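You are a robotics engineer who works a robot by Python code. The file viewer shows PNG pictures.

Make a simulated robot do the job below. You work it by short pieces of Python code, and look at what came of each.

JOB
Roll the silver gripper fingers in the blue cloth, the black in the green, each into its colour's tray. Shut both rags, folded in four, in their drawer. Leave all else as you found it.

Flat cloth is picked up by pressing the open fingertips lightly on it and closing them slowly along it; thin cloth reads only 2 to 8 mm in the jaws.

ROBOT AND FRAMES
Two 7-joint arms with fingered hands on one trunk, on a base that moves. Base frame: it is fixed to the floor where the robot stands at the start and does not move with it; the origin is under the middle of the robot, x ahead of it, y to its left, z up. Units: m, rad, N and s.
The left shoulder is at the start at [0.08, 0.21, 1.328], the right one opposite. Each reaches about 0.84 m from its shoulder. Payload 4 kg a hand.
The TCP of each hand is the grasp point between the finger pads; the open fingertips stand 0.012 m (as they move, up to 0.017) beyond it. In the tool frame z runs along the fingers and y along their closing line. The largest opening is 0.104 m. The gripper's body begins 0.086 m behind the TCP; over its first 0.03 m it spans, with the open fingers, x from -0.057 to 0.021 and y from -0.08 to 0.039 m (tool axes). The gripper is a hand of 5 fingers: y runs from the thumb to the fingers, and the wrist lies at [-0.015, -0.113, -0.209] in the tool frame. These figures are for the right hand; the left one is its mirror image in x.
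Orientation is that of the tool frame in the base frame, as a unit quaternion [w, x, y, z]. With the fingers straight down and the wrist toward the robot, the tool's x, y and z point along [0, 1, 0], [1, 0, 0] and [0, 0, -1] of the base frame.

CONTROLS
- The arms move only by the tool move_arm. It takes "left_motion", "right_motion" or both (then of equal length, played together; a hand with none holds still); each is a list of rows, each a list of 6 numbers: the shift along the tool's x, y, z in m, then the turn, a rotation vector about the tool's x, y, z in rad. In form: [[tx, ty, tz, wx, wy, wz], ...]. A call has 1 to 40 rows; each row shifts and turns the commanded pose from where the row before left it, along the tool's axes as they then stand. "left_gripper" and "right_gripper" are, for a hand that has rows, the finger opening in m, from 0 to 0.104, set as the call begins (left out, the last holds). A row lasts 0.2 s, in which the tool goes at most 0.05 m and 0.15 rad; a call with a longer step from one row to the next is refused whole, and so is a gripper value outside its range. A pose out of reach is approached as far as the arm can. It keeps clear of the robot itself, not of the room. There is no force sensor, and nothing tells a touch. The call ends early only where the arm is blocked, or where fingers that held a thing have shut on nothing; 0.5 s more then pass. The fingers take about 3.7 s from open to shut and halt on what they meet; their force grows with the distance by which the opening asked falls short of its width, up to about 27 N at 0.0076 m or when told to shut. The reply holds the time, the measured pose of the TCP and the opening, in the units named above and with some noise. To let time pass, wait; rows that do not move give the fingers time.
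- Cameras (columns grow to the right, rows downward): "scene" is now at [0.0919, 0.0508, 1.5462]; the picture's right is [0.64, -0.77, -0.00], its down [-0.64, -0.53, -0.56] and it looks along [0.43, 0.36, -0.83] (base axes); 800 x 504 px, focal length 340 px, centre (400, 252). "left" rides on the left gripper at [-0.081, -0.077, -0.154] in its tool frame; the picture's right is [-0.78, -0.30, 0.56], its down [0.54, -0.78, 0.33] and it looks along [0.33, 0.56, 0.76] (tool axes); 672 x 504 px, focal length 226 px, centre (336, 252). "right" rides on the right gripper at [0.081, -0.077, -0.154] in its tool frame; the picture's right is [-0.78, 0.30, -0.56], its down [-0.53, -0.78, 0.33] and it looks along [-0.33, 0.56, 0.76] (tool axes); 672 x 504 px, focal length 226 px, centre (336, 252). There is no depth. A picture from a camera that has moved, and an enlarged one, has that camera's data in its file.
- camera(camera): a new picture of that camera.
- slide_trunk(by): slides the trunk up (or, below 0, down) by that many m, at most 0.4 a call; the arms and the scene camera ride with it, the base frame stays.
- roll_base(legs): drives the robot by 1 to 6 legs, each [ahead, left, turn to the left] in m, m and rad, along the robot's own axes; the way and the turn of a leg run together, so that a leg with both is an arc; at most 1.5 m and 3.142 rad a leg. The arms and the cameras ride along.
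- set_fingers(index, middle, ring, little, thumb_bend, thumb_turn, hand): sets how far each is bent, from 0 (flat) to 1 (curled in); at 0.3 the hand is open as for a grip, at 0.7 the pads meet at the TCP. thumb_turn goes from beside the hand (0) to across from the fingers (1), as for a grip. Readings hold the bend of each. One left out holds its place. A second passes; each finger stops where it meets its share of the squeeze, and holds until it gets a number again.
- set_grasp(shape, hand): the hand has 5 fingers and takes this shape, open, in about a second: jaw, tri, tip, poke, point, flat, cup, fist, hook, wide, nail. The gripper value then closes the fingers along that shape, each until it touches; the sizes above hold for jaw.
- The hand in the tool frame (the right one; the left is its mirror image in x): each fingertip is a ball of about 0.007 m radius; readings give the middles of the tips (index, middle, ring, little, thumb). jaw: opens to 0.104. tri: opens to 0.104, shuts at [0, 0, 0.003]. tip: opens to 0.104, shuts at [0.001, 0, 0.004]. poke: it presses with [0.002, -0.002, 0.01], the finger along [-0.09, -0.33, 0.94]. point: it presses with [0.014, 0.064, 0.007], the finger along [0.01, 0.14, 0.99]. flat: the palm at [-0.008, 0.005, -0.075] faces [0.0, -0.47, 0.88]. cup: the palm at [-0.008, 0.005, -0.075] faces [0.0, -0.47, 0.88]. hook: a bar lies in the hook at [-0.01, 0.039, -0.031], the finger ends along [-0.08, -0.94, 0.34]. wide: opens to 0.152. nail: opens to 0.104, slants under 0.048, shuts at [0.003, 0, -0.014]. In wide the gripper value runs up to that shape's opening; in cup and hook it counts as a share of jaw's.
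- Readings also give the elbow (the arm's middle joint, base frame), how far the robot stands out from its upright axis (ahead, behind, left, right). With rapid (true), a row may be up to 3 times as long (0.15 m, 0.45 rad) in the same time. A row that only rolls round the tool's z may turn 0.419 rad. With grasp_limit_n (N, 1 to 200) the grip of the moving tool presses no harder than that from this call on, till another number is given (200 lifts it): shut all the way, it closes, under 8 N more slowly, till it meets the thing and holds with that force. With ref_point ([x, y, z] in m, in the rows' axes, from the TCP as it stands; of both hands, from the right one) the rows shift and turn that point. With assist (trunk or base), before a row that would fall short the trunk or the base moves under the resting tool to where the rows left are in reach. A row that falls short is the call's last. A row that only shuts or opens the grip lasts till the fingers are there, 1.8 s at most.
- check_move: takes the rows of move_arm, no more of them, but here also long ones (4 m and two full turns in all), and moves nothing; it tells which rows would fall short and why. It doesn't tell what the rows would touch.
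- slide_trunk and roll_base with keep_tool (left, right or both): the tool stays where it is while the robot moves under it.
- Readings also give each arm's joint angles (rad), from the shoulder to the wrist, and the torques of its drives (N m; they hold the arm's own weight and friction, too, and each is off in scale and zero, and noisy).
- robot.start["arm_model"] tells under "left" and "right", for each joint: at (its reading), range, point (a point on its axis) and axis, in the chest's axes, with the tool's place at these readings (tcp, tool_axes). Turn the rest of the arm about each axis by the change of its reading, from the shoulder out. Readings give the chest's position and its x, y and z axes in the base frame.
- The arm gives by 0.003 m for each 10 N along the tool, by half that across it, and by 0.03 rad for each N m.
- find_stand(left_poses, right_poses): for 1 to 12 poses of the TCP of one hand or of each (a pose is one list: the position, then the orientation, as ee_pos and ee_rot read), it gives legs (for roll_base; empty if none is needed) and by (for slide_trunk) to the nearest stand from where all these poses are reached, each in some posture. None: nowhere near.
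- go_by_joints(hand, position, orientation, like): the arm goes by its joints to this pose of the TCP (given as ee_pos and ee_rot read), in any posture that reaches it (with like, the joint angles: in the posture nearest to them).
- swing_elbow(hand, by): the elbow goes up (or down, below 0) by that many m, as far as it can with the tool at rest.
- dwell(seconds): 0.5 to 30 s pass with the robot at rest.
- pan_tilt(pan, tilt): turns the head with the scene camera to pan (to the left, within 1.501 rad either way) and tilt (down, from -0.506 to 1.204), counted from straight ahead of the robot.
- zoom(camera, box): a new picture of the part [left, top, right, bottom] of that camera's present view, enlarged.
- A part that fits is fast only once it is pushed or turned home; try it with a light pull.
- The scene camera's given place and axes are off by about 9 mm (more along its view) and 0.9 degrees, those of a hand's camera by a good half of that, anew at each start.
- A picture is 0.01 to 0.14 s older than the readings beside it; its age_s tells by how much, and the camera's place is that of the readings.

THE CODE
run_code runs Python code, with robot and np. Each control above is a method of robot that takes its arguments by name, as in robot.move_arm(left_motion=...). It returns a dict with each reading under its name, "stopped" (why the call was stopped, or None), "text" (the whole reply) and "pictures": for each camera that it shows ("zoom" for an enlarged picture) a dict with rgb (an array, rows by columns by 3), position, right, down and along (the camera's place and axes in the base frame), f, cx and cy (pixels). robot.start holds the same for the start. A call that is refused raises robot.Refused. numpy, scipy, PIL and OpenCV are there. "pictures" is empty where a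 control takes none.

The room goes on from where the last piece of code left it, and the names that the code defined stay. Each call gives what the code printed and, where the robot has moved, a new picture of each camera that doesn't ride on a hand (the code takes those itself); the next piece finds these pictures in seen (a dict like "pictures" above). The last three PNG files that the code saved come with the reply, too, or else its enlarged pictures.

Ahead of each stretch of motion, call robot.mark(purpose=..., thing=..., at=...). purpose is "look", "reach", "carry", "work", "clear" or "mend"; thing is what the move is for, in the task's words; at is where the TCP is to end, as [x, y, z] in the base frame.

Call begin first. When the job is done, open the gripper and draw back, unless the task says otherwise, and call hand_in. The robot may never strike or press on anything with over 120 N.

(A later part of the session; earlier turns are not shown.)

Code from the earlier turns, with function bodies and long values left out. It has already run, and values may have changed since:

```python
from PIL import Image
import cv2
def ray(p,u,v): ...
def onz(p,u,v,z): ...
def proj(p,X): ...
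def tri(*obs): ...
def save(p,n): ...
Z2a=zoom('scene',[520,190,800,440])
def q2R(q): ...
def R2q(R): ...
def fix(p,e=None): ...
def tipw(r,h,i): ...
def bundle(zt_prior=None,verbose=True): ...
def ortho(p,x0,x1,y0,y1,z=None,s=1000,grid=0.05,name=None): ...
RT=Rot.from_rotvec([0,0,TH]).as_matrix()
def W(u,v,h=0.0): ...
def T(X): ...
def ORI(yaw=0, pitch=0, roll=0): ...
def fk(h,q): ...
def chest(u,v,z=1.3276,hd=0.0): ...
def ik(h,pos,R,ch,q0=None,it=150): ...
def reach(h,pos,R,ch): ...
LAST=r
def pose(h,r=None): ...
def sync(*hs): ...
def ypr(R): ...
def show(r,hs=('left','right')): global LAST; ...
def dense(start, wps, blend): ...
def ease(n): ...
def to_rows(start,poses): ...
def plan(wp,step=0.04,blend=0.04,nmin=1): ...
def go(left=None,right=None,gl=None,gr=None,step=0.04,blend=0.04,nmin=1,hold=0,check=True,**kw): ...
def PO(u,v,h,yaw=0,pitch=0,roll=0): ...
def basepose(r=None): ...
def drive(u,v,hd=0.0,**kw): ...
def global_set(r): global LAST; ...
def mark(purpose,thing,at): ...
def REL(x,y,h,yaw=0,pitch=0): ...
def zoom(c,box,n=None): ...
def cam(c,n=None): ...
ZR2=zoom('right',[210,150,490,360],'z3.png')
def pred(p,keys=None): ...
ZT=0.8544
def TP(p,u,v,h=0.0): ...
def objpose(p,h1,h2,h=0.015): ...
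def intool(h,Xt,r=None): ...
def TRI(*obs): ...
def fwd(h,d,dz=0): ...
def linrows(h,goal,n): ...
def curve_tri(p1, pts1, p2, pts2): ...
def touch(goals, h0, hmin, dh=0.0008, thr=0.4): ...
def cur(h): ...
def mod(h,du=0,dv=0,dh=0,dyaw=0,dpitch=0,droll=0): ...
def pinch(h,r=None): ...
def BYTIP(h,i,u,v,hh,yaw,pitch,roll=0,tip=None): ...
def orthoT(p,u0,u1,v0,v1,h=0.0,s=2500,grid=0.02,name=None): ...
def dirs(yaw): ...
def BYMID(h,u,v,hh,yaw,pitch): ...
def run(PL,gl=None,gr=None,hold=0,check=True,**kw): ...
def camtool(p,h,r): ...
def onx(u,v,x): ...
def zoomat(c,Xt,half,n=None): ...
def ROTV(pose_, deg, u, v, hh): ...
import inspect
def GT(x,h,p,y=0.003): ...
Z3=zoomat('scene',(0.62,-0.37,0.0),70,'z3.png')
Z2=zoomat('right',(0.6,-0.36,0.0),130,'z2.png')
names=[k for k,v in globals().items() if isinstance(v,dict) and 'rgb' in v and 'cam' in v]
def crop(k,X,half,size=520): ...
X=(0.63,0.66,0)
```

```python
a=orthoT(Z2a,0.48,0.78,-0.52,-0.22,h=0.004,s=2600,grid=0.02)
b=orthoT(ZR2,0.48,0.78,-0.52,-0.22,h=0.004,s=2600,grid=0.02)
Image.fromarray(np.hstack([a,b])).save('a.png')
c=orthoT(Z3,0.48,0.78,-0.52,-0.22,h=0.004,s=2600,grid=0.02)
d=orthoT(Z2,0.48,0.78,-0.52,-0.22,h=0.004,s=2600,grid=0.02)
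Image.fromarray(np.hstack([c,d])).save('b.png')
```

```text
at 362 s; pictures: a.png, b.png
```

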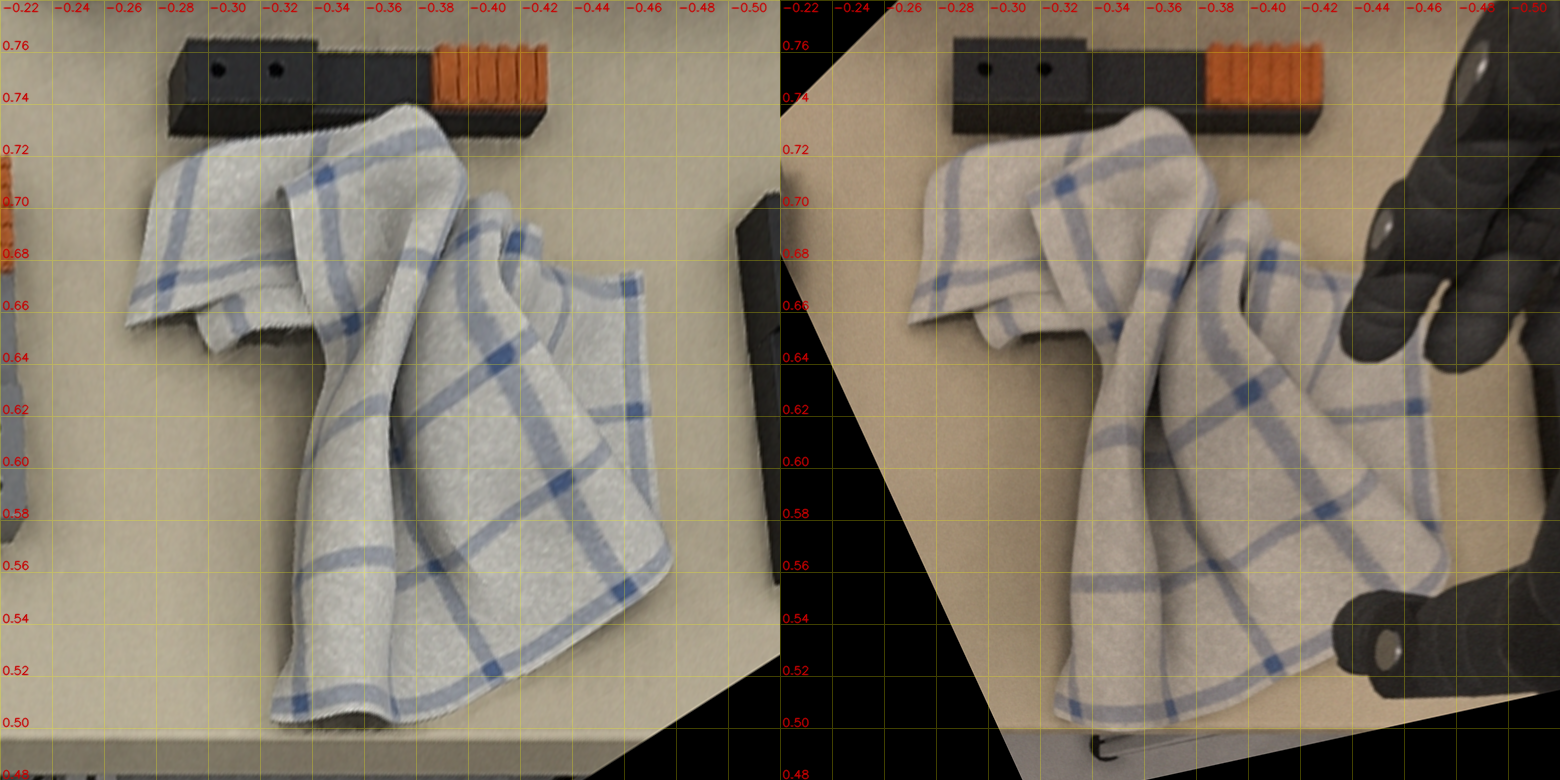

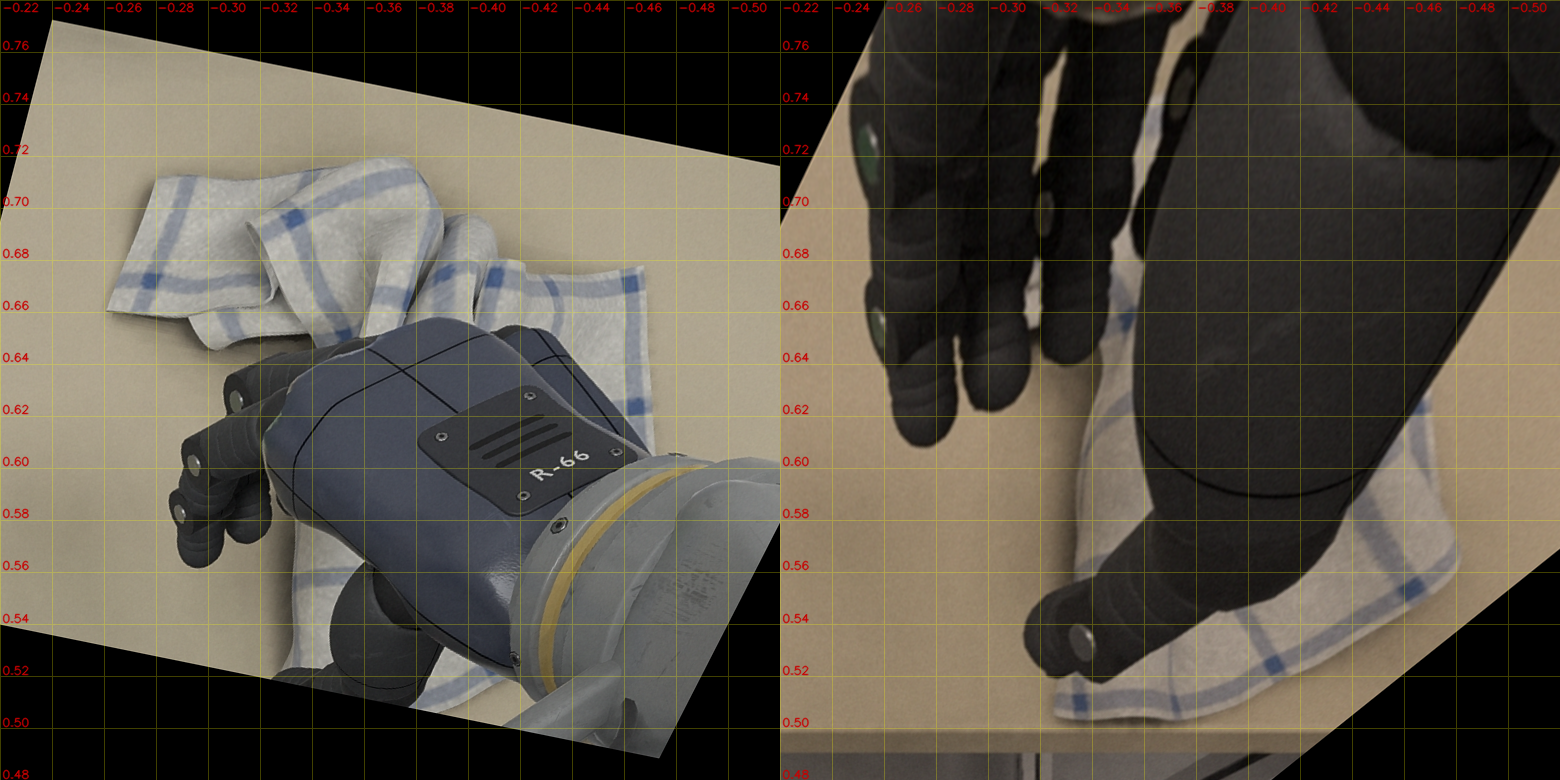

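```python
S=cam('scene','s.png')
for hh in (-0.1,0.0): print('other table corner',TP(S,681,152,hh),TP(S,799,280,hh))
print('feet',TP(S,592,270,-ZT),TP(S,494,381,-ZT),TP(S,175,450,-ZT))
print({k:LAST[k] for k in LAST if 'stand' in k or 'reach' in k or 'robot' in k or 'trunk' in k or 'chest' in k})
for (bu,bv,hd) in [(0.19,-0.04,0),(0.19,-0.25,0),(0.19,-0.35,0),(0.19,-0.45,0),(0.19,-0.45,0.3)]:
    ch=chest(bu,bv,hd=hd); print(bu,bv,hd)
    print('  ',reach('left',*PO(0.525,-0.35,0.005,-50,0.5),ch))
    for y in (90,110,135): print('  ',y,reach('right',*PO(0.655,-0.445,0.005,y,0.5),ch))
```

```text
other table corner [ 1.016  -1.2056 -0.1   ] [ 0.506  -1.1864 -0.1   ]
other table corner [ 0.9243 -1.0598  0.    ] [ 0.4791 -1.043   0.    ]
feet [ 0.9771 -1.241  -0.8544] [ 0.5489 -0.5379 -0.8544] [ 0.5534  0.7768 -0.8544]
{'trunk travel left (down, up)': [-0.702, 0.138], 'robot x, y, heading': [0.1936, -0.0174, 0.119], 'stands out': [0.75, 0.27, 0.36, 0.34], 'chest position': [0.1992, -0.0182, 1.3277], 'chest axes': [[0.9928, 0.1198, -0.002], [-0.1198, 0.9928, 0.0], [0.002, 0.0002, 1.0]]}
0.19 -0.04 0
   left err 0.000 q [ 1.52 -1.08 -1.42  0.84 -1.03 -0.51 -0.37] elbow [ 0.24 -0.09  0.33]
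   90 right err 0.000 q [ 0.59  0.84  0.22  0.52  0.33 -1.79 -2.28] elbow [ 0.45 -0.37  0.26]
   110 right err 0.000 q [ 0.59  1.    0.01  0.23  0.36 -1.77 -2.54] elbow [ 0.47 -0.39  0.29]
   135 right err 0.008 q [ 0.54  1.07 -0.51  0.13  0.68 -1.8  -2.84] elbow [ 0.48 -0.39  0.31]
0.19 -0.25 0
   left err 0.000 q [ 0.97 -0.23 -1.59  1.61 -0.03 -0.98 -0.32] elbow [ 0.21 -0.09  0.18]
   90 right err 0.000 q [ 0.17  0.45  0.11  1.11  0.59 -1.73 -1.79] elbow [ 0.38 -0.48  0.2 ]
   110 right err 0.000 q [ 0.2   0.58 -0.01  0.93  0.57 -1.84 -2.05] elbow [ 0.41 -0.49  0.21]
   135 right err 0.000 q [ 0.19  0.72 -0.18  0.72  0.56 -1.92 -2.37] elbow [ 0.45 -0.5   0.23]
0.19 -0.35 0
   left err 0.000 q [ 0.31 -0.26 -0.66  1.79  0.21 -1.04 -0.64] elbow [ 0.18 -0.16  0.19]
   90 right err 0.000 q [ 0.02  0.41 -0.03  1.17  0.67 -1.57 -1.56] elbow [ 0.37 -0.56  0.19]
   110 right err 0.000 q [ 0.03  0.55 -0.12  0.98  0.69 -1.71 -1.83] elbow [ 0.41 -0.57  0.21]
   135 right err 0.000 q [ 0.01  0.72 -0.25  0.73  0.7  -1.82 -2.17] elbow [ 0.45 -0.57  0.23]
0.19 -0.45 0
   left err 0.000 q [ 0.19 -0.3  -0.18  1.87  0.48 -1.18 -1.  ] elbow [ 0.16 -0.26  0.19]
   90 right err 0.000 q [-0.13  0.46 -0.19  1.11  0.72 -1.39 -1.34] elbow [ 0.38 -0.65  0.2 ]
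   110 right err 0.000 q [-0.13  0.61 -0.24  0.9   0.79 -1.53 -1.64] elbow [ 0.42 -0.64  0.22]
   135 right err 0.000 q [-0.19  0.81 -0.33  0.58  0.84 -1.65 -2.02] elbow [ 0.47 -0.63  0.25]
0.19 -0.45 0.3
   left err 0.000 q [ 0.09 -0.07 -0.46  1.69  0.46 -1.19 -0.89] elbow [ 0.16 -0.23  0.18]
   90 right err 0.000 q [ 0.01  0.24  0.12  1.39  0.62 -1.51 -1.4 ] elbow [ 0.38 -0.61  0.18]
   110 right err 0.000 q [ 0.06  0.37  0.05  1.22  0.63 -1.68 -1.68] elbow [ 0.41 -0.61  0.19]
   135 right err 0.000 q [ 0.09  0.53 -0.08  1.01  0.63 -1.84 -2.  ] elbow [ 0.46 -0.6   0.2 ]
at 362 s; pictures: s.png
```

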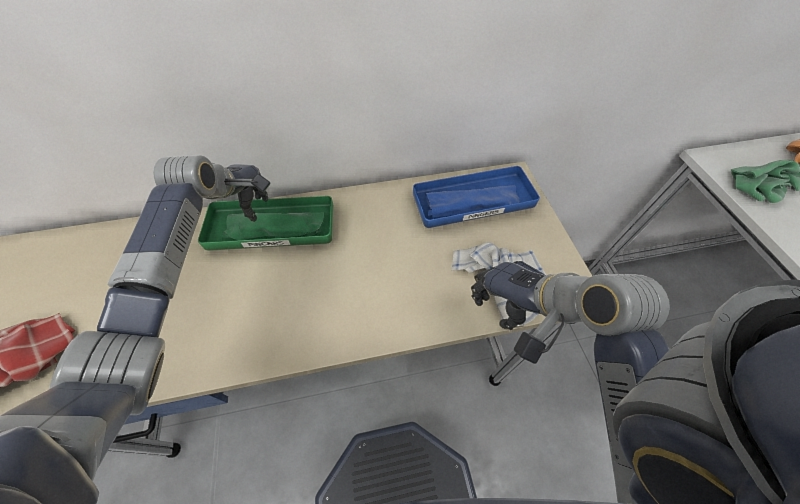

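```python
mark('reach','white rag',W(0.525,-0.35,0.05))
r=drive(0.19,-0.31)
Z3=zoomat('scene',(0.61,-0.37,0.0),75,'z3.png')
orthoT(Z3,0.48,0.76,-0.52,-0.22,h=0.004,s=3000,grid=0.02,name='o.png')
Z2=zoomat('right',(0.6,-0.38,0.0),130,'z2.png')
```

```text
t364.9 left [ 0.8762 -0.1182  0.0852] [-14.5   2.6   0.5] err mm [0. 0. 0.] deg 0.0 gap 0.0612 tq [0.02, 13.54, 2.21, 5.31, 0.06, 0.87, 0.02]
t364.9 right [ 0.4996 -0.5391  0.1291] [25.   0.1  0.3] err mm [0. 0. 0.] deg 0.0 gap 0.0409 tq [-0.4, -0.21, 0.78, 5.48, 0.45, 0.71, -0.06]
base [ 0.1905 -0.3098 -0.007 ] chest [ 0.1951 -0.3112  0.4733]
at 365 s; pictures: scene, z3.png, o.png, z2.png
```

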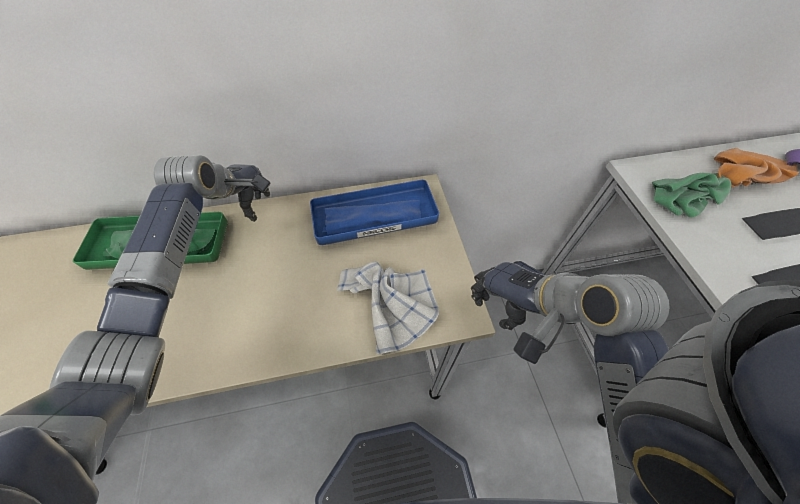

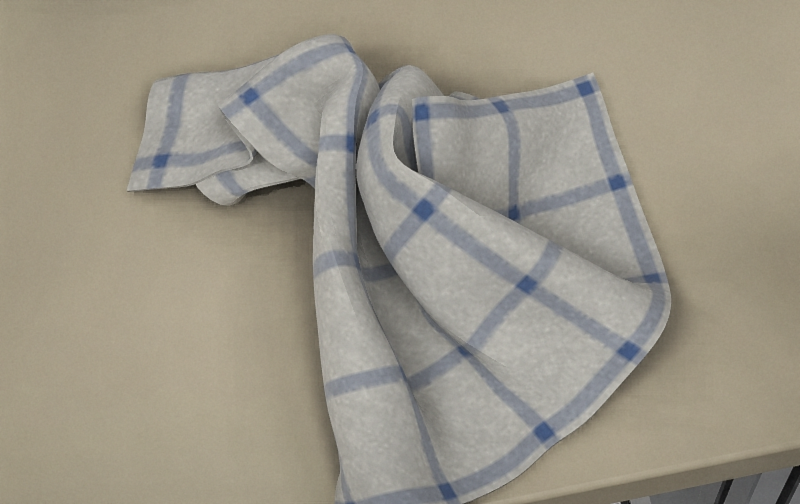

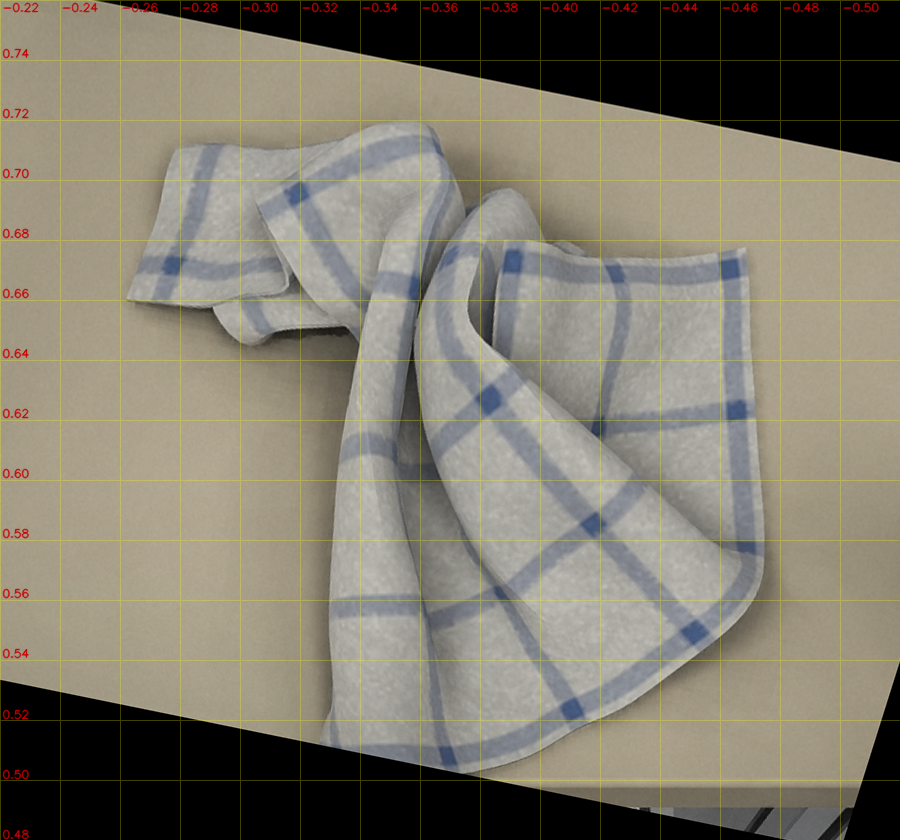

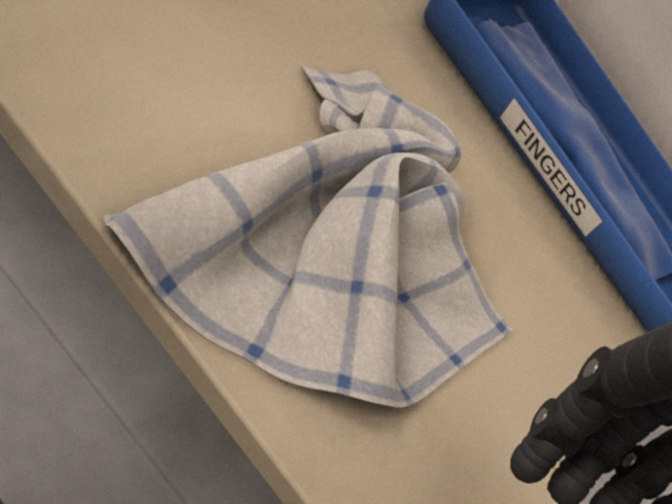

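```python
Z3=zoomat('scene',(0.53,-0.35,0.0),40,'z3.png')
print('B',TP(Z2,511,330,0.002),'A',TP(Z2,106,218,0.002))
def CORNER(tip,yaw,h,gap=0.04,inset=0.011,pitch=0.6,side=0.0):
    f,l=dirs(yaw); c=np.array(tip)+f*(inset+gap/2+0.007)+l*side
    return PO(c[0],c[1],h,yaw,pitch)
A_=(0.504,-0.326); B_=(0.677,-0.468)
mark('reach','white rag',CORNER(A_,-45,0.003)[0])
r=go(left=[PO(0.70,-0.22,0.11,-30,1),CORNER(A_,-45,0.07),CORNER(A_,-45,0.04)],right=[CORNER(B_,130,0.09),CORNER(B_,133,0.04)],gl=0.04,gr=0.04,step=0.04,blend=0.03)
Za=zoomat('left',(0.53,-0.35,0.005),110,'za.png'); Zb=zoomat('right',(0.65,-0.44,0.005),110,'zb.png')
```

```text
B [ 0.6778 -0.4695  0.002 ] A [ 0.5053 -0.3286  0.002 ]
t369.0 left [ 0.5305 -0.353   0.0398] [-44.9   0.6   0.2] err mm [-0.4 -0.1 -0.2] deg 0.2 gap 0.0395 tq [-0.51, 0.37, -0.72, 5.67, 0.14, 0.88, 0.05]
t369.0 right [ 0.6513 -0.4396  0.0393] [133.1   0.6   0.1] err mm [ 0.3  0.6 -0.7] deg 0.1 gap 0.0409 tq [0.1, 11.62, 1.52, 5.14, 0.65, -0.41, -0.03]
at 369 s; pictures: scene, z3.png, za.png, zb.png
```

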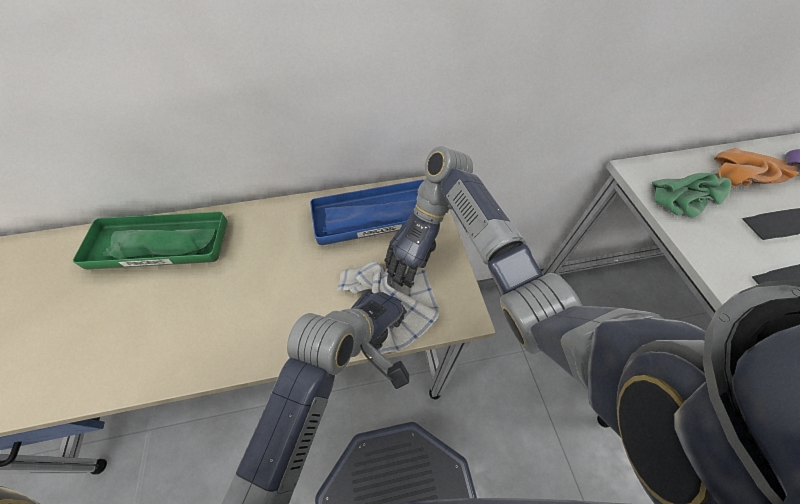

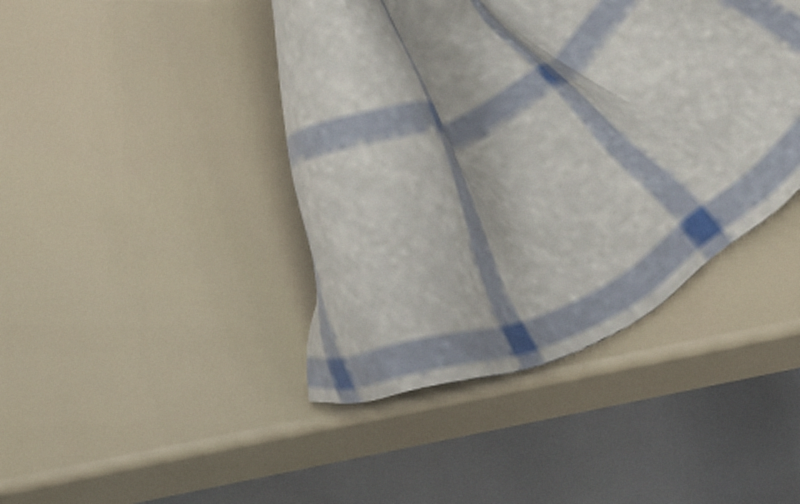

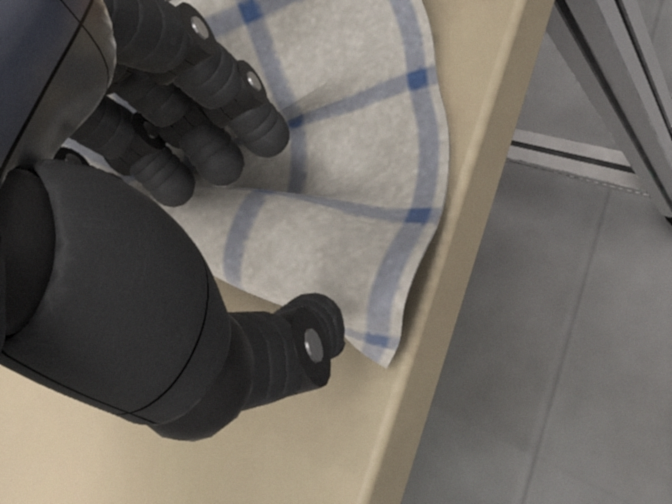

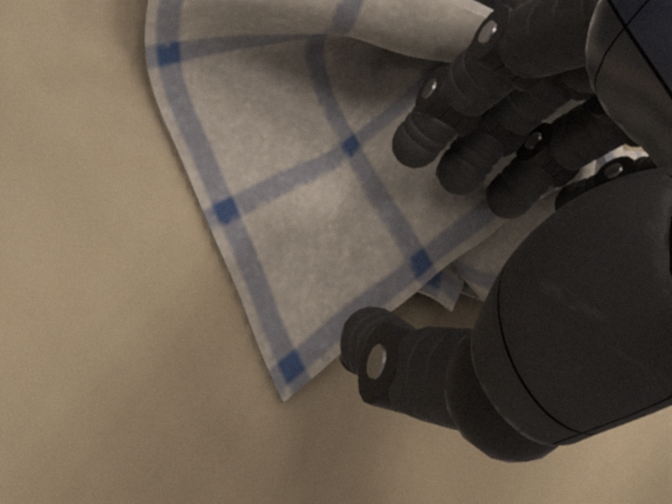

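```python
print('A',TP(Za,388,366,0.001),TRI((Za,388,366),(Z3,311,402)))
print('B',TP(Zb,283,401,0.001))
for px in [(455,310),(420,293),(465,283),(480,300)]: print(px,TP(Zb,*px,0.002))
Zc=zoom('right',[300,280,420,370],'zc.png')
orthoT(Zb,0.58,0.72,-0.50,-0.36,h=0.002,s=5000,grid=0.01,name='o.png')
for h in ('left','right'): print([np.round(T(tipw(LAST,h,i)),4) for i in range(5)])
```

```text
A [ 0.5052 -0.3254  0.001 ] (array([ 0.5036, -0.3259,  0.0046]), [[0.3, 0.5], [0.2, -0.8]])
B [ 0.6807 -0.4699  0.001 ]
(455, 310) [ 0.6824 -0.4036  0.002 ]
(420, 293) [ 0.6721 -0.4144  0.002 ]
(465, 283) [ 0.6762 -0.3953  0.002 ]
(480, 300) [ 0.6837 -0.3919  0.002 ]
[array([ 0.545 , -0.3757,  0.0357]), array([ 0.5575, -0.3642,  0.0362]), array([ 0.5702, -0.3535,  0.0398]), array([ 0.5803, -0.3439,  0.0522]), array([ 0.5106, -0.3337,  0.0368])]
[array([ 0.6283, -0.4245,  0.0359]), array([ 0.6413, -0.4119,  0.0363]), array([ 0.6537, -0.401 ,  0.0389]), array([ 0.6625, -0.3894,  0.0513]), array([ 0.6706, -0.4601,  0.0361])]
at 369 s; pictures: zc.png, o.png
```

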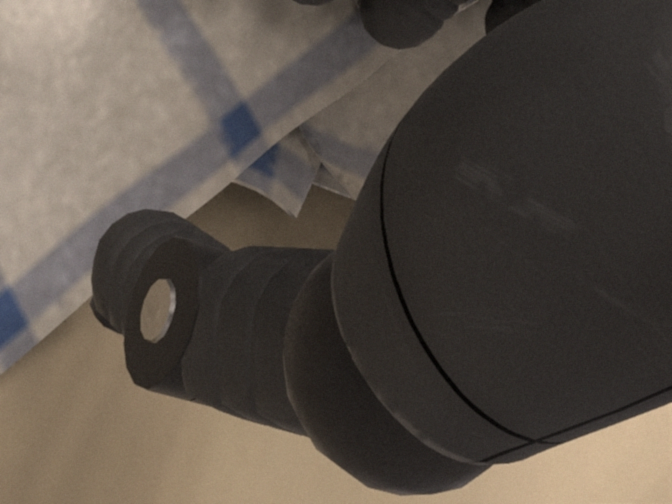

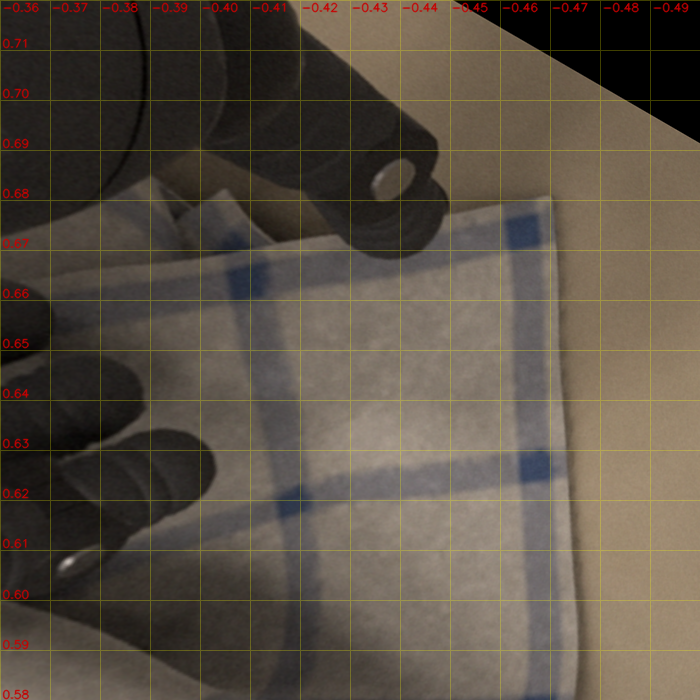

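```python
A_=(0.504,-0.326); B_=(0.679,-0.4692)
r=go(left=[CORNER(A_,-45,0.02,inset=0.012),CORNER(A_,-45,0.003,inset=0.012)],right=[CORNER(B_,142,0.02,inset=0.012,side=-0.0015),CORNER(B_,142,0.003,inset=0.012,side=-0.0015)],step=0.012,blend=0.01)
for h in ('left','right'): print([np.round(T(tipw(LAST,h,i)),4) for i in range(5)])
r=run({'left':linrows('left',fwd('left',0.0),6),'right':linrows('right',fwd('right',0.004),6)},gl=0,gr=0,hold=3,grasp_limit_n=16)
for h in ('left','right'): print(pinch(h),[np.round(T(tipw(LAST,h,i)),4) for i in range(5)])
Za=zoomat('left',(0.53,-0.35,0.005),110,'za.png'); Zb=zoomat('right',(0.65,-0.44,0.005),110,'zb.png')
```

```text
t370.9 left [ 0.5307 -0.3538  0.0075] [-44.9   0.6   0.2] err mm [-0.9 -0.2  4.5] deg 0.2 gap 0.0406 tq [0.45, 0.29, -0.27, 2.22, -0.25, 0.04, -0.07]
t370.9 right [ 0.6487 -0.443   0.0084] [142.3   0.6  -0.5] err mm [-0.5  1.   5.4] deg 0.6 gap 0.0416 tq [-0.62, 9.0, 0.3, 2.41, -0.58, 0.74, -0.16]
[array([ 0.5452, -0.3766,  0.0034]), array([ 0.5577, -0.365 ,  0.0039]), array([ 0.5704, -0.3543,  0.0075]), array([ 0.5805, -0.3447,  0.0199]), array([ 0.5124, -0.3344,  0.0035])]
[array([ 0.6235, -0.4318,  0.0049]), array([ 0.6343, -0.4173,  0.0056]), array([ 0.6443, -0.4041,  0.009 ]), array([ 0.6515, -0.3918,  0.0209]), array([ 0.671 , -0.4601,  0.0052])]
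t375.1 left [ 0.5319 -0.3536  0.0083] [-44.9   1.    0.4] err mm [0.3 0.  5.3] deg 0.6 gap 0.0 tq [-0.11, -0.73, -0.33, 1.93, -0.14, -0.2, 0.0]
t375.1 right [ 0.648  -0.4411  0.0088] [142.2   0.2  -0.4] err mm [2.  0.4 5.8] deg 0.6 gap 0.0 tq [-1.21, 6.9, -0.04, 2.38, 0.13, 0.0, -0.1]
[0.0163 0.0197] [array([ 0.525 , -0.3603,  0.0053]), array([ 0.542 , -0.3467,  0.004 ]), array([ 0.5509, -0.3349,  0.0088]), array([ 0.5617, -0.3251,  0.0211]), array([ 0.5224, -0.3442,  0.0045])]
[0.0131 0.0171] [array([ 0.6393, -0.4429,  0.0039]), array([ 0.6508, -0.4299,  0.0055]), array([ 0.6652, -0.4206,  0.0089]), array([ 0.6729, -0.4068,  0.0208]), array([ 0.6518, -0.4469,  0.005 ])]
at 375 s; pictures: scene, za.png, zb.png
```

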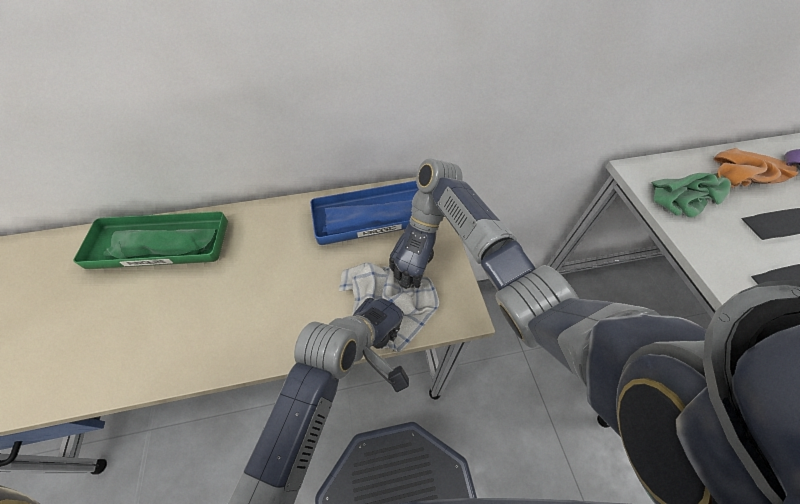

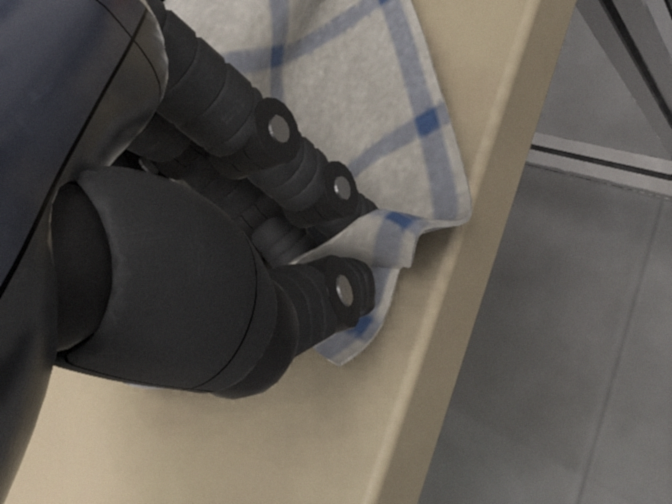

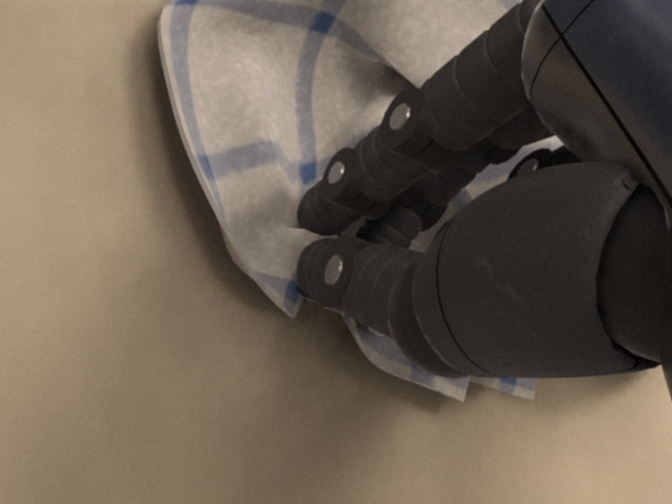

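```python
Zb=zoomat('right',(0.645,-0.445,0.008),56,'zb.png')
Zs=zoomat('scene',(0.645,-0.445,0.008),40,'zs.png')
Za=zoomat('left',(0.645,-0.445,0.008),60,'za.png')
print(LAST['right_bend'],LAST['left_bend'])
```

```text
[0.66, 0.71, 0.72, 0.72, 0.7, 1.0] [0.71, 0.71, 0.72, 0.72, 0.68, 1.0]
at 375 s; pictures: zb.png, zs.png, za.png
```

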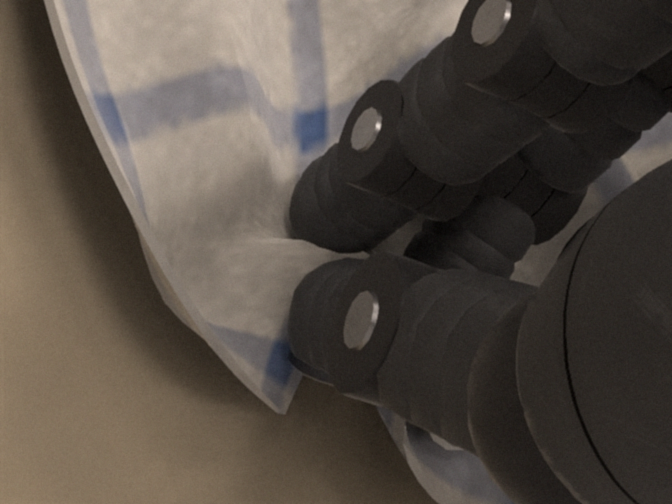

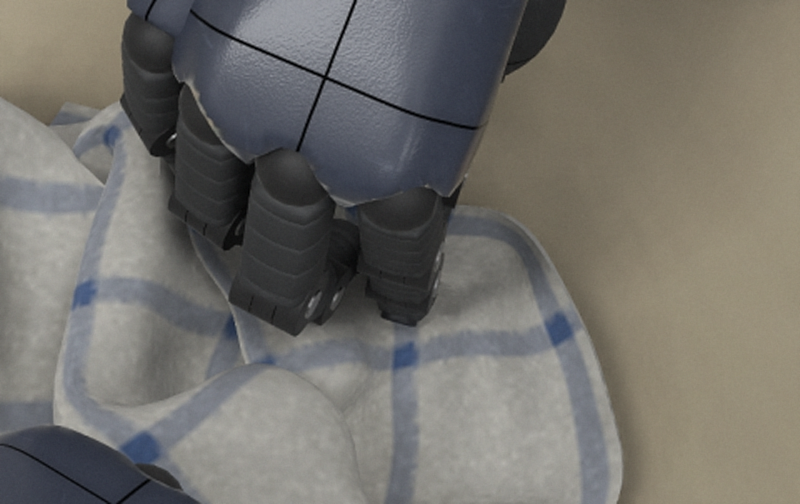

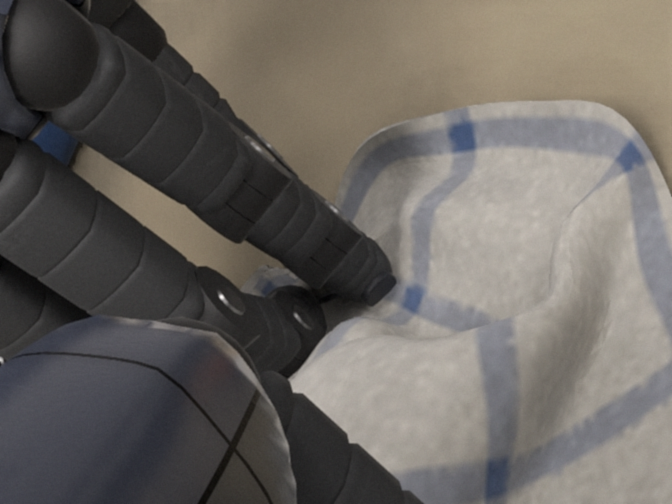

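```python
mark('carry','white rag',W(0.6,-0.31,0.38))
r=go(left=[mod('left',dh=0.03),mod('left',dh=0.07,dv=0.01)],right=[mod('right',dh=0.03),mod('right',dh=0.07,du=-0.005,dv=-0.005,dyaw=-8)],step=0.015,blend=0.01)
for h in ('left','right'): print(pinch(h),LAST[h+'_bend'])
Za=cam('left','za.png'); Zb=cam('right','zb.png')
```

```text
t376.9 left [ 0.5316 -0.3439  0.0734] [-44.9   0.6   0.2] err mm [ 0.  -0.3  0.4] deg 0.2 gap 0.0 tq [0.12, 0.76, -0.52, 5.5, 0.2, 0.74, 0.02]
t376.9 right [ 0.641  -0.4463  0.0738] [133.9   0.8  -0.1] err mm [0.  0.2 0.8] deg 0.3 gap 0.0 tq [-0.56, 11.48, 1.73, 5.09, 0.72, -0.32, -0.01]
[0.0148 0.0177] [0.71, 0.71, 0.72, 0.72, 0.69, 1.0]
[0.0146 0.0183] [0.66, 0.7, 0.72, 0.72, 0.7, 1.0]
at 377 s; pictures: scene, za.png, zb.png
```

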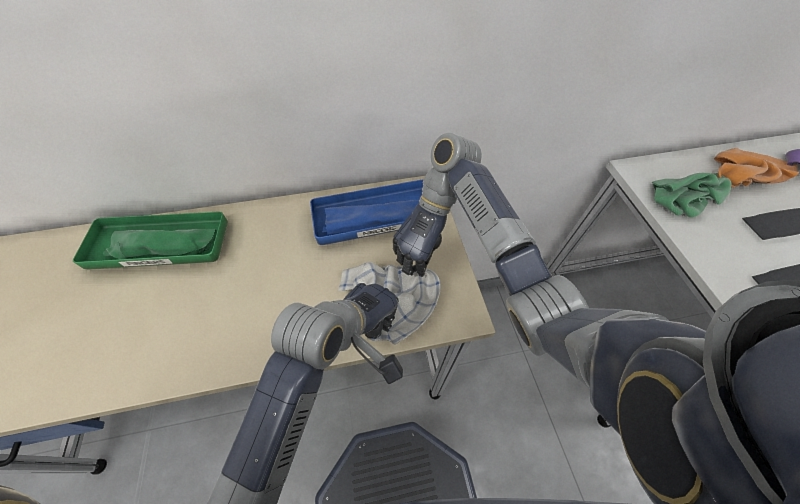

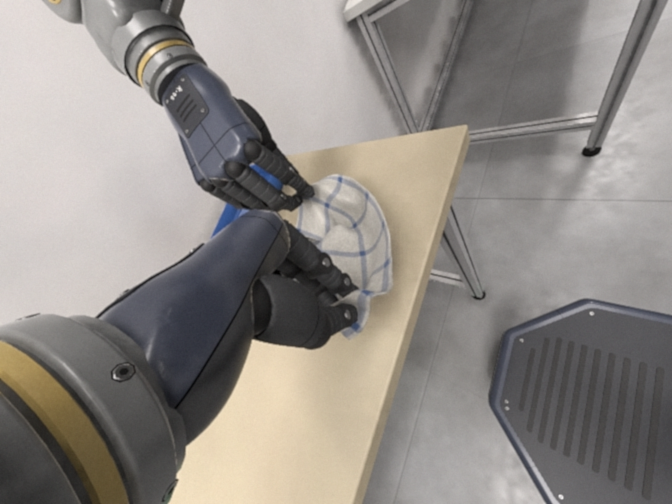

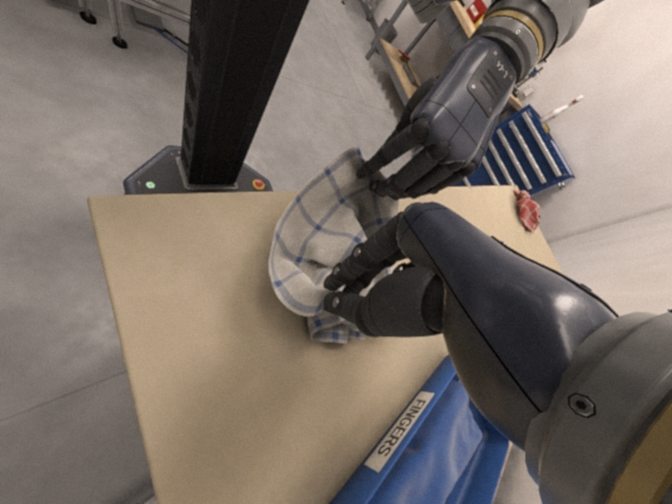

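```python
ch=chest(0.19,-0.31)
gL=PO(0.60,-0.195,0.36,-20,15,-25); gR=PO(0.60,-0.425,0.36,20,15,25)
print(reach('left',*gL,ch)); print(reach('right',*gR,ch))
r=go(left=[PO(0.55,-0.28,0.18,-40,3,-8),gL],right=[PO(0.625,-0.45,0.18,85,3,8),gR],step=0.035,blend=0.05)
for h in ('left','right'): print(pinch(h),LAST[h+'_bend'])
Za=cam('left','za.png'); Zb=cam('right','zb.png')
```

```text
left err 0.000 q [ 0.47  0.62 -0.29  2.28  0.88 -1.87  0.43] elbow [ 0.41 -0.02  0.22]
right err 0.000 q [ 0.66  0.67 -0.5   2.28  0.95 -1.77  0.51] elbow [ 0.4  -0.63  0.23]
t381.9 left [ 0.5999 -0.1953  0.3608] [-20.   14.7 -25.3] err mm [-0.1 -0.3  0.8] deg 0.4 gap 0.0 tq [-0.3, 7.17, 1.43, 1.2, -0.08, 1.13, -0.01]
t381.9 right [ 0.5997 -0.4239  0.3599] [20.3 15.1 24.7] err mm [-0.3  1.1 -0.1] deg 0.4 gap 0.0 tq [-0.22, 8.5, 1.88, 1.48, 0.0, 1.05, -0.06]
[0.0148 0.0177] [0.71, 0.71, 0.72, 0.72, 0.69, 1.0]
[0.0133 0.0164] [0.66, 0.7, 0.72, 0.72, 0.7, 1.0]
at 383 s; pictures: scene, za.png, zb.png
```

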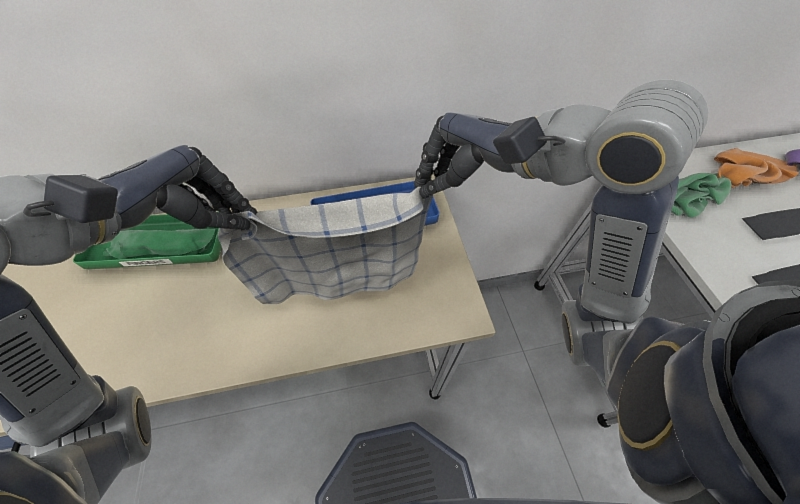

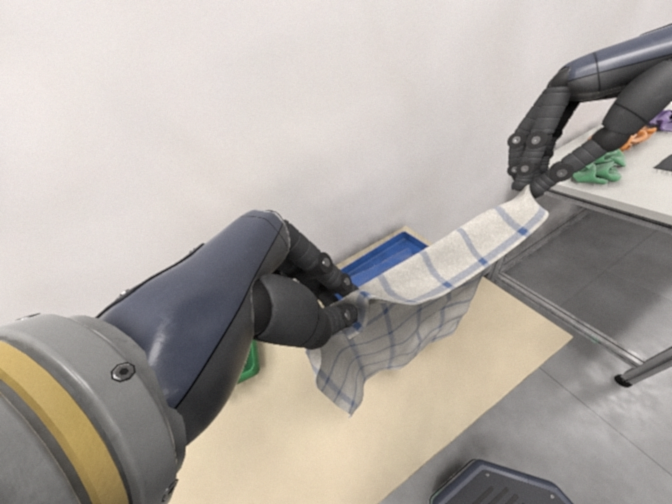

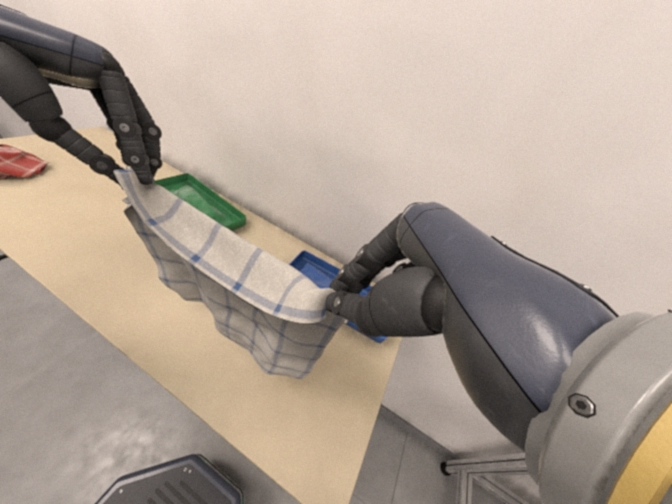

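```python
Zs=zoom('scene',[200,160,460,324],'zs.png')
Za=zoom('left',[290,160,610,424],'za.png')
Zb=zoom('right',[90,150,410,390],'zb.png')
```

```text
at 383 s; pictures: zs.png, za.png, zb.png
```

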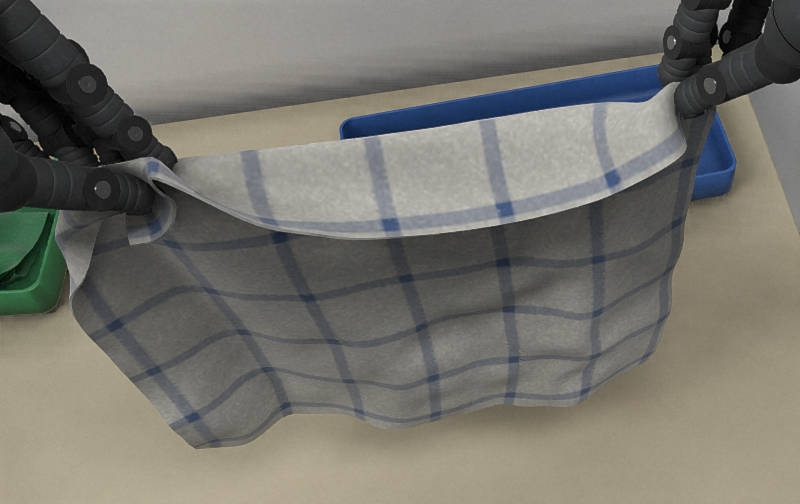

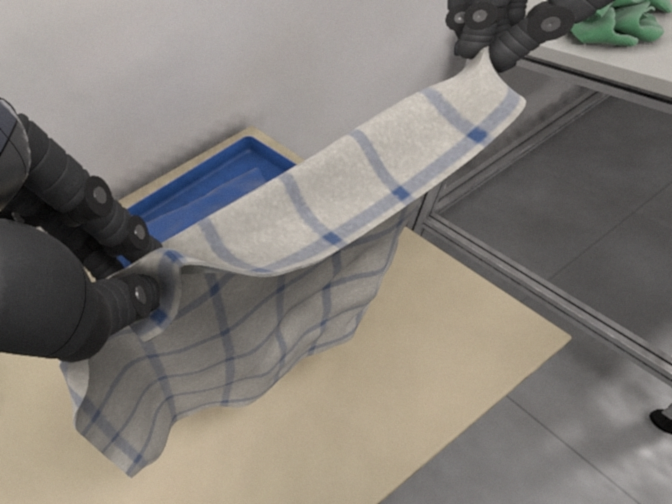

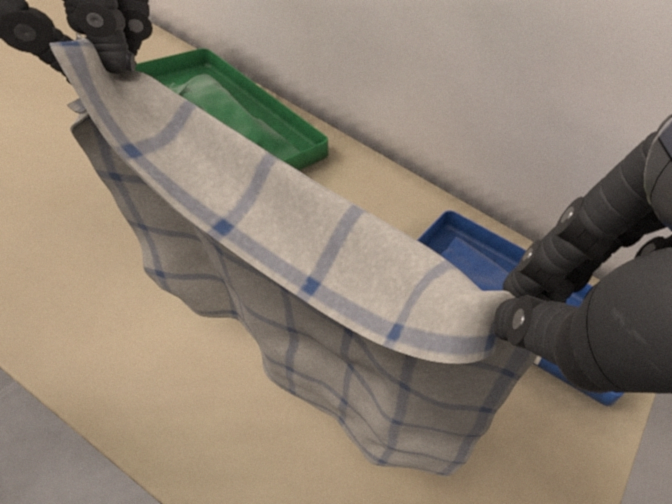

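```python
print('D',TRI((Zs,196,447),(Za,131,476)))
print('D2',TRI((Zs,190,420),(Za,130,454)))
print('D3',TRI((Zs,115,324),(Za,90,410)))
for a,b in [((655,355),(462,464)),((580,404),(380,464)),((645,360),(450,475)),((196,447),(145,268)),((288,412),(200,315)),((288,412),(237,317)),((385,428),(270,378))]:
    print(a,b,TRI((Zs,*a),(Zb,*b)))
print('hem mid',TRI((Zs,389,224),(Za,332,238),(Zb,222,228)))
print('hem r',TRI((Zs,607,179),(Za,478,134),(Zb,396,334)))
for h in ('left','right'): print([np.round(T(tipw(LAST,h,i)),4) for i in range(5)])
# front view on the plane u=0.60
def frontT(p,u,v0,v1,h0,h1,s=2000,grid=0.02):
    q=fix(p); H=int((h1-h0)*s); Wd=int((v1-v0)*s); hs=h1-(np.arange(H)+.5)/s; vs=v1-(np.arange(Wd)+.5)/s
    G=np.stack(np.broadcast_arrays(u,vs[None,:],hs[:,None]),-1).reshape(-1,3)@RT.T+[0,0,ZT]
    uv=proj(q,G).reshape(H,Wd,2).astype(np.float32)-0.5
    im=cv2.remap(np.ascontiguousarray(p['rgb']),uv[...,0],uv[...,1],cv2.INTER_CUBIC); im=np.clip(im*1.3,0,255).astype(np.uint8)
    for x in np.arange(np.ceil(h0/grid)*grid,h1,grid): cv2.putText(im,'-%.2f'%x,(0,int((h1-x)*s)+4),cv2.FONT_HERSHEY_SIMPLEX,0.38,(200,0,0),1,cv2.LINE_AA)
    for x in np.arange(np.ceil(v0/grid/2)*grid*2,v1,grid*2): cv2.putText(im,'|%.2f'%x,(int((v1-x)*s)-1,11),cv2.FONT_HERSHEY_SIMPLEX,0.38,(200,0,0),1,cv2.LINE_AA)
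    return im
Image.fromarray(np.hstack([frontT(p,0.60,-0.48,-0.12,0.02,0.40,1400) for p in (Zs,Za,Zb)])).save('a.png')
```

```text
D (array([ 0.6053, -0.1342,  0.0996]), [[-0.8, 0.9], [0.2, -0.9]])
D2 (array([ 0.608 , -0.1421,  0.1315]), [[1.2, -1.6], [-0.2, 1.7]])
D3 (array([ 0.6087, -0.14  ,  0.2384]), [[0.4, -0.7], [-0.1, 0.8]])
(655, 355) (462, 464) (array([ 0.6422, -0.4282,  0.051 ]), [[-3.9, -2.9], [0.6, 4.2]])
(580, 404) (380, 464) (array([ 0.5996, -0.3703,  0.0768]), [[-0.2, -0.1], [-0.0, 0.2]])
(645, 360) (450, 475) (array([ 0.6279, -0.4215,  0.0658]), [[1.7, 1.1], [-0.4, -1.7]])
(196, 447) (145, 268) (array([ 0.5849, -0.1487,  0.1561]), [[-8.1, -13.4], [-4.4, 11.0]])
(288, 412) (200, 315) (array([ 0.5908, -0.2019,  0.1494]), [[0.2, 0.3], [0.0, -0.3]])
(288, 412) (237, 317) (array([ 0.6238, -0.1879,  0.0905]), [[-0.2, -0.2], [-0.1, 0.2]])
(385, 428) (270, 378) (array([ 0.6048, -0.2466,  0.0779]), [[2.3, 2.5], [0.2, -2.6]])
hem mid (array([ 0.5754, -0.2885,  0.3249]), [[0.8, 1.5], [0.0, 0.1], [0.5, -1.6]])
hem r (array([ 0.5738, -0.3855,  0.3346]), [[5.2, 0.2], [-1.5, 1.2], [-2.6, -3.6]])
[array([ 0.597 , -0.2048,  0.3624]), array([ 0.6061, -0.1877,  0.3524]), array([ 0.6086, -0.1724,  0.3481]), array([ 0.6126, -0.1545,  0.3544]), array([ 0.5898, -0.1943,  0.3548])]
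[array([ 0.6064, -0.4196,  0.3585]), array([ 0.6093, -0.4298,  0.3533]), array([ 0.6078, -0.4479,  0.3468]), array([ 0.6131, -0.4652,  0.3528]), array([ 0.5942, -0.4238,  0.3553])]
at 383 s; pictures: a.png
```

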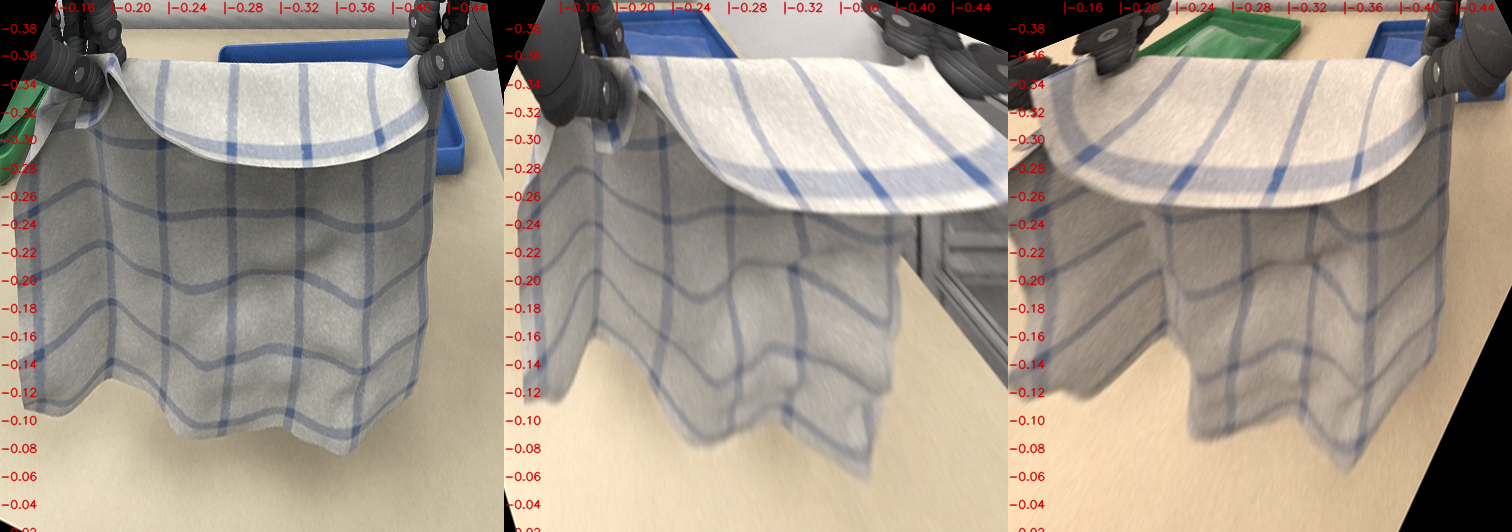

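```python
mark('carry','white rag',W(0.54,0.16,0.36))
r=drive(0.14,0.16)
for h in ('left','right'): print(pinch(h),LAST[h+'_bend'])
Zs=zoom('scene',[0,200,300,504],'zs.png')
```

```text
t386.8 left [0.5469 0.2767 0.3602] [-19.8  14.7 -25.2] err mm [0. 0. 0.] deg 0.0 gap 0.0 tq [-0.07, 7.09, 1.46, 1.4, 0.03, 1.13, -0.01]
t386.8 right [0.5479 0.0475 0.3601] [20.1 15.1 24.9] err mm [0. 0. 0.] deg 0.0 gap 0.0 tq [-0.23, 8.18, 1.64, 1.8, -0.1, 1.1, -0.07]
base [0.1378 0.1574 0.003 ] chest [0.1424 0.159  0.4733]
[0.0148 0.0177] [0.71, 0.71, 0.72, 0.72, 0.69, 1.0]
[0.0133 0.0164] [0.66, 0.7, 0.72, 0.72, 0.7, 1.0]
at 387 s; pictures: scene, zs.png
```

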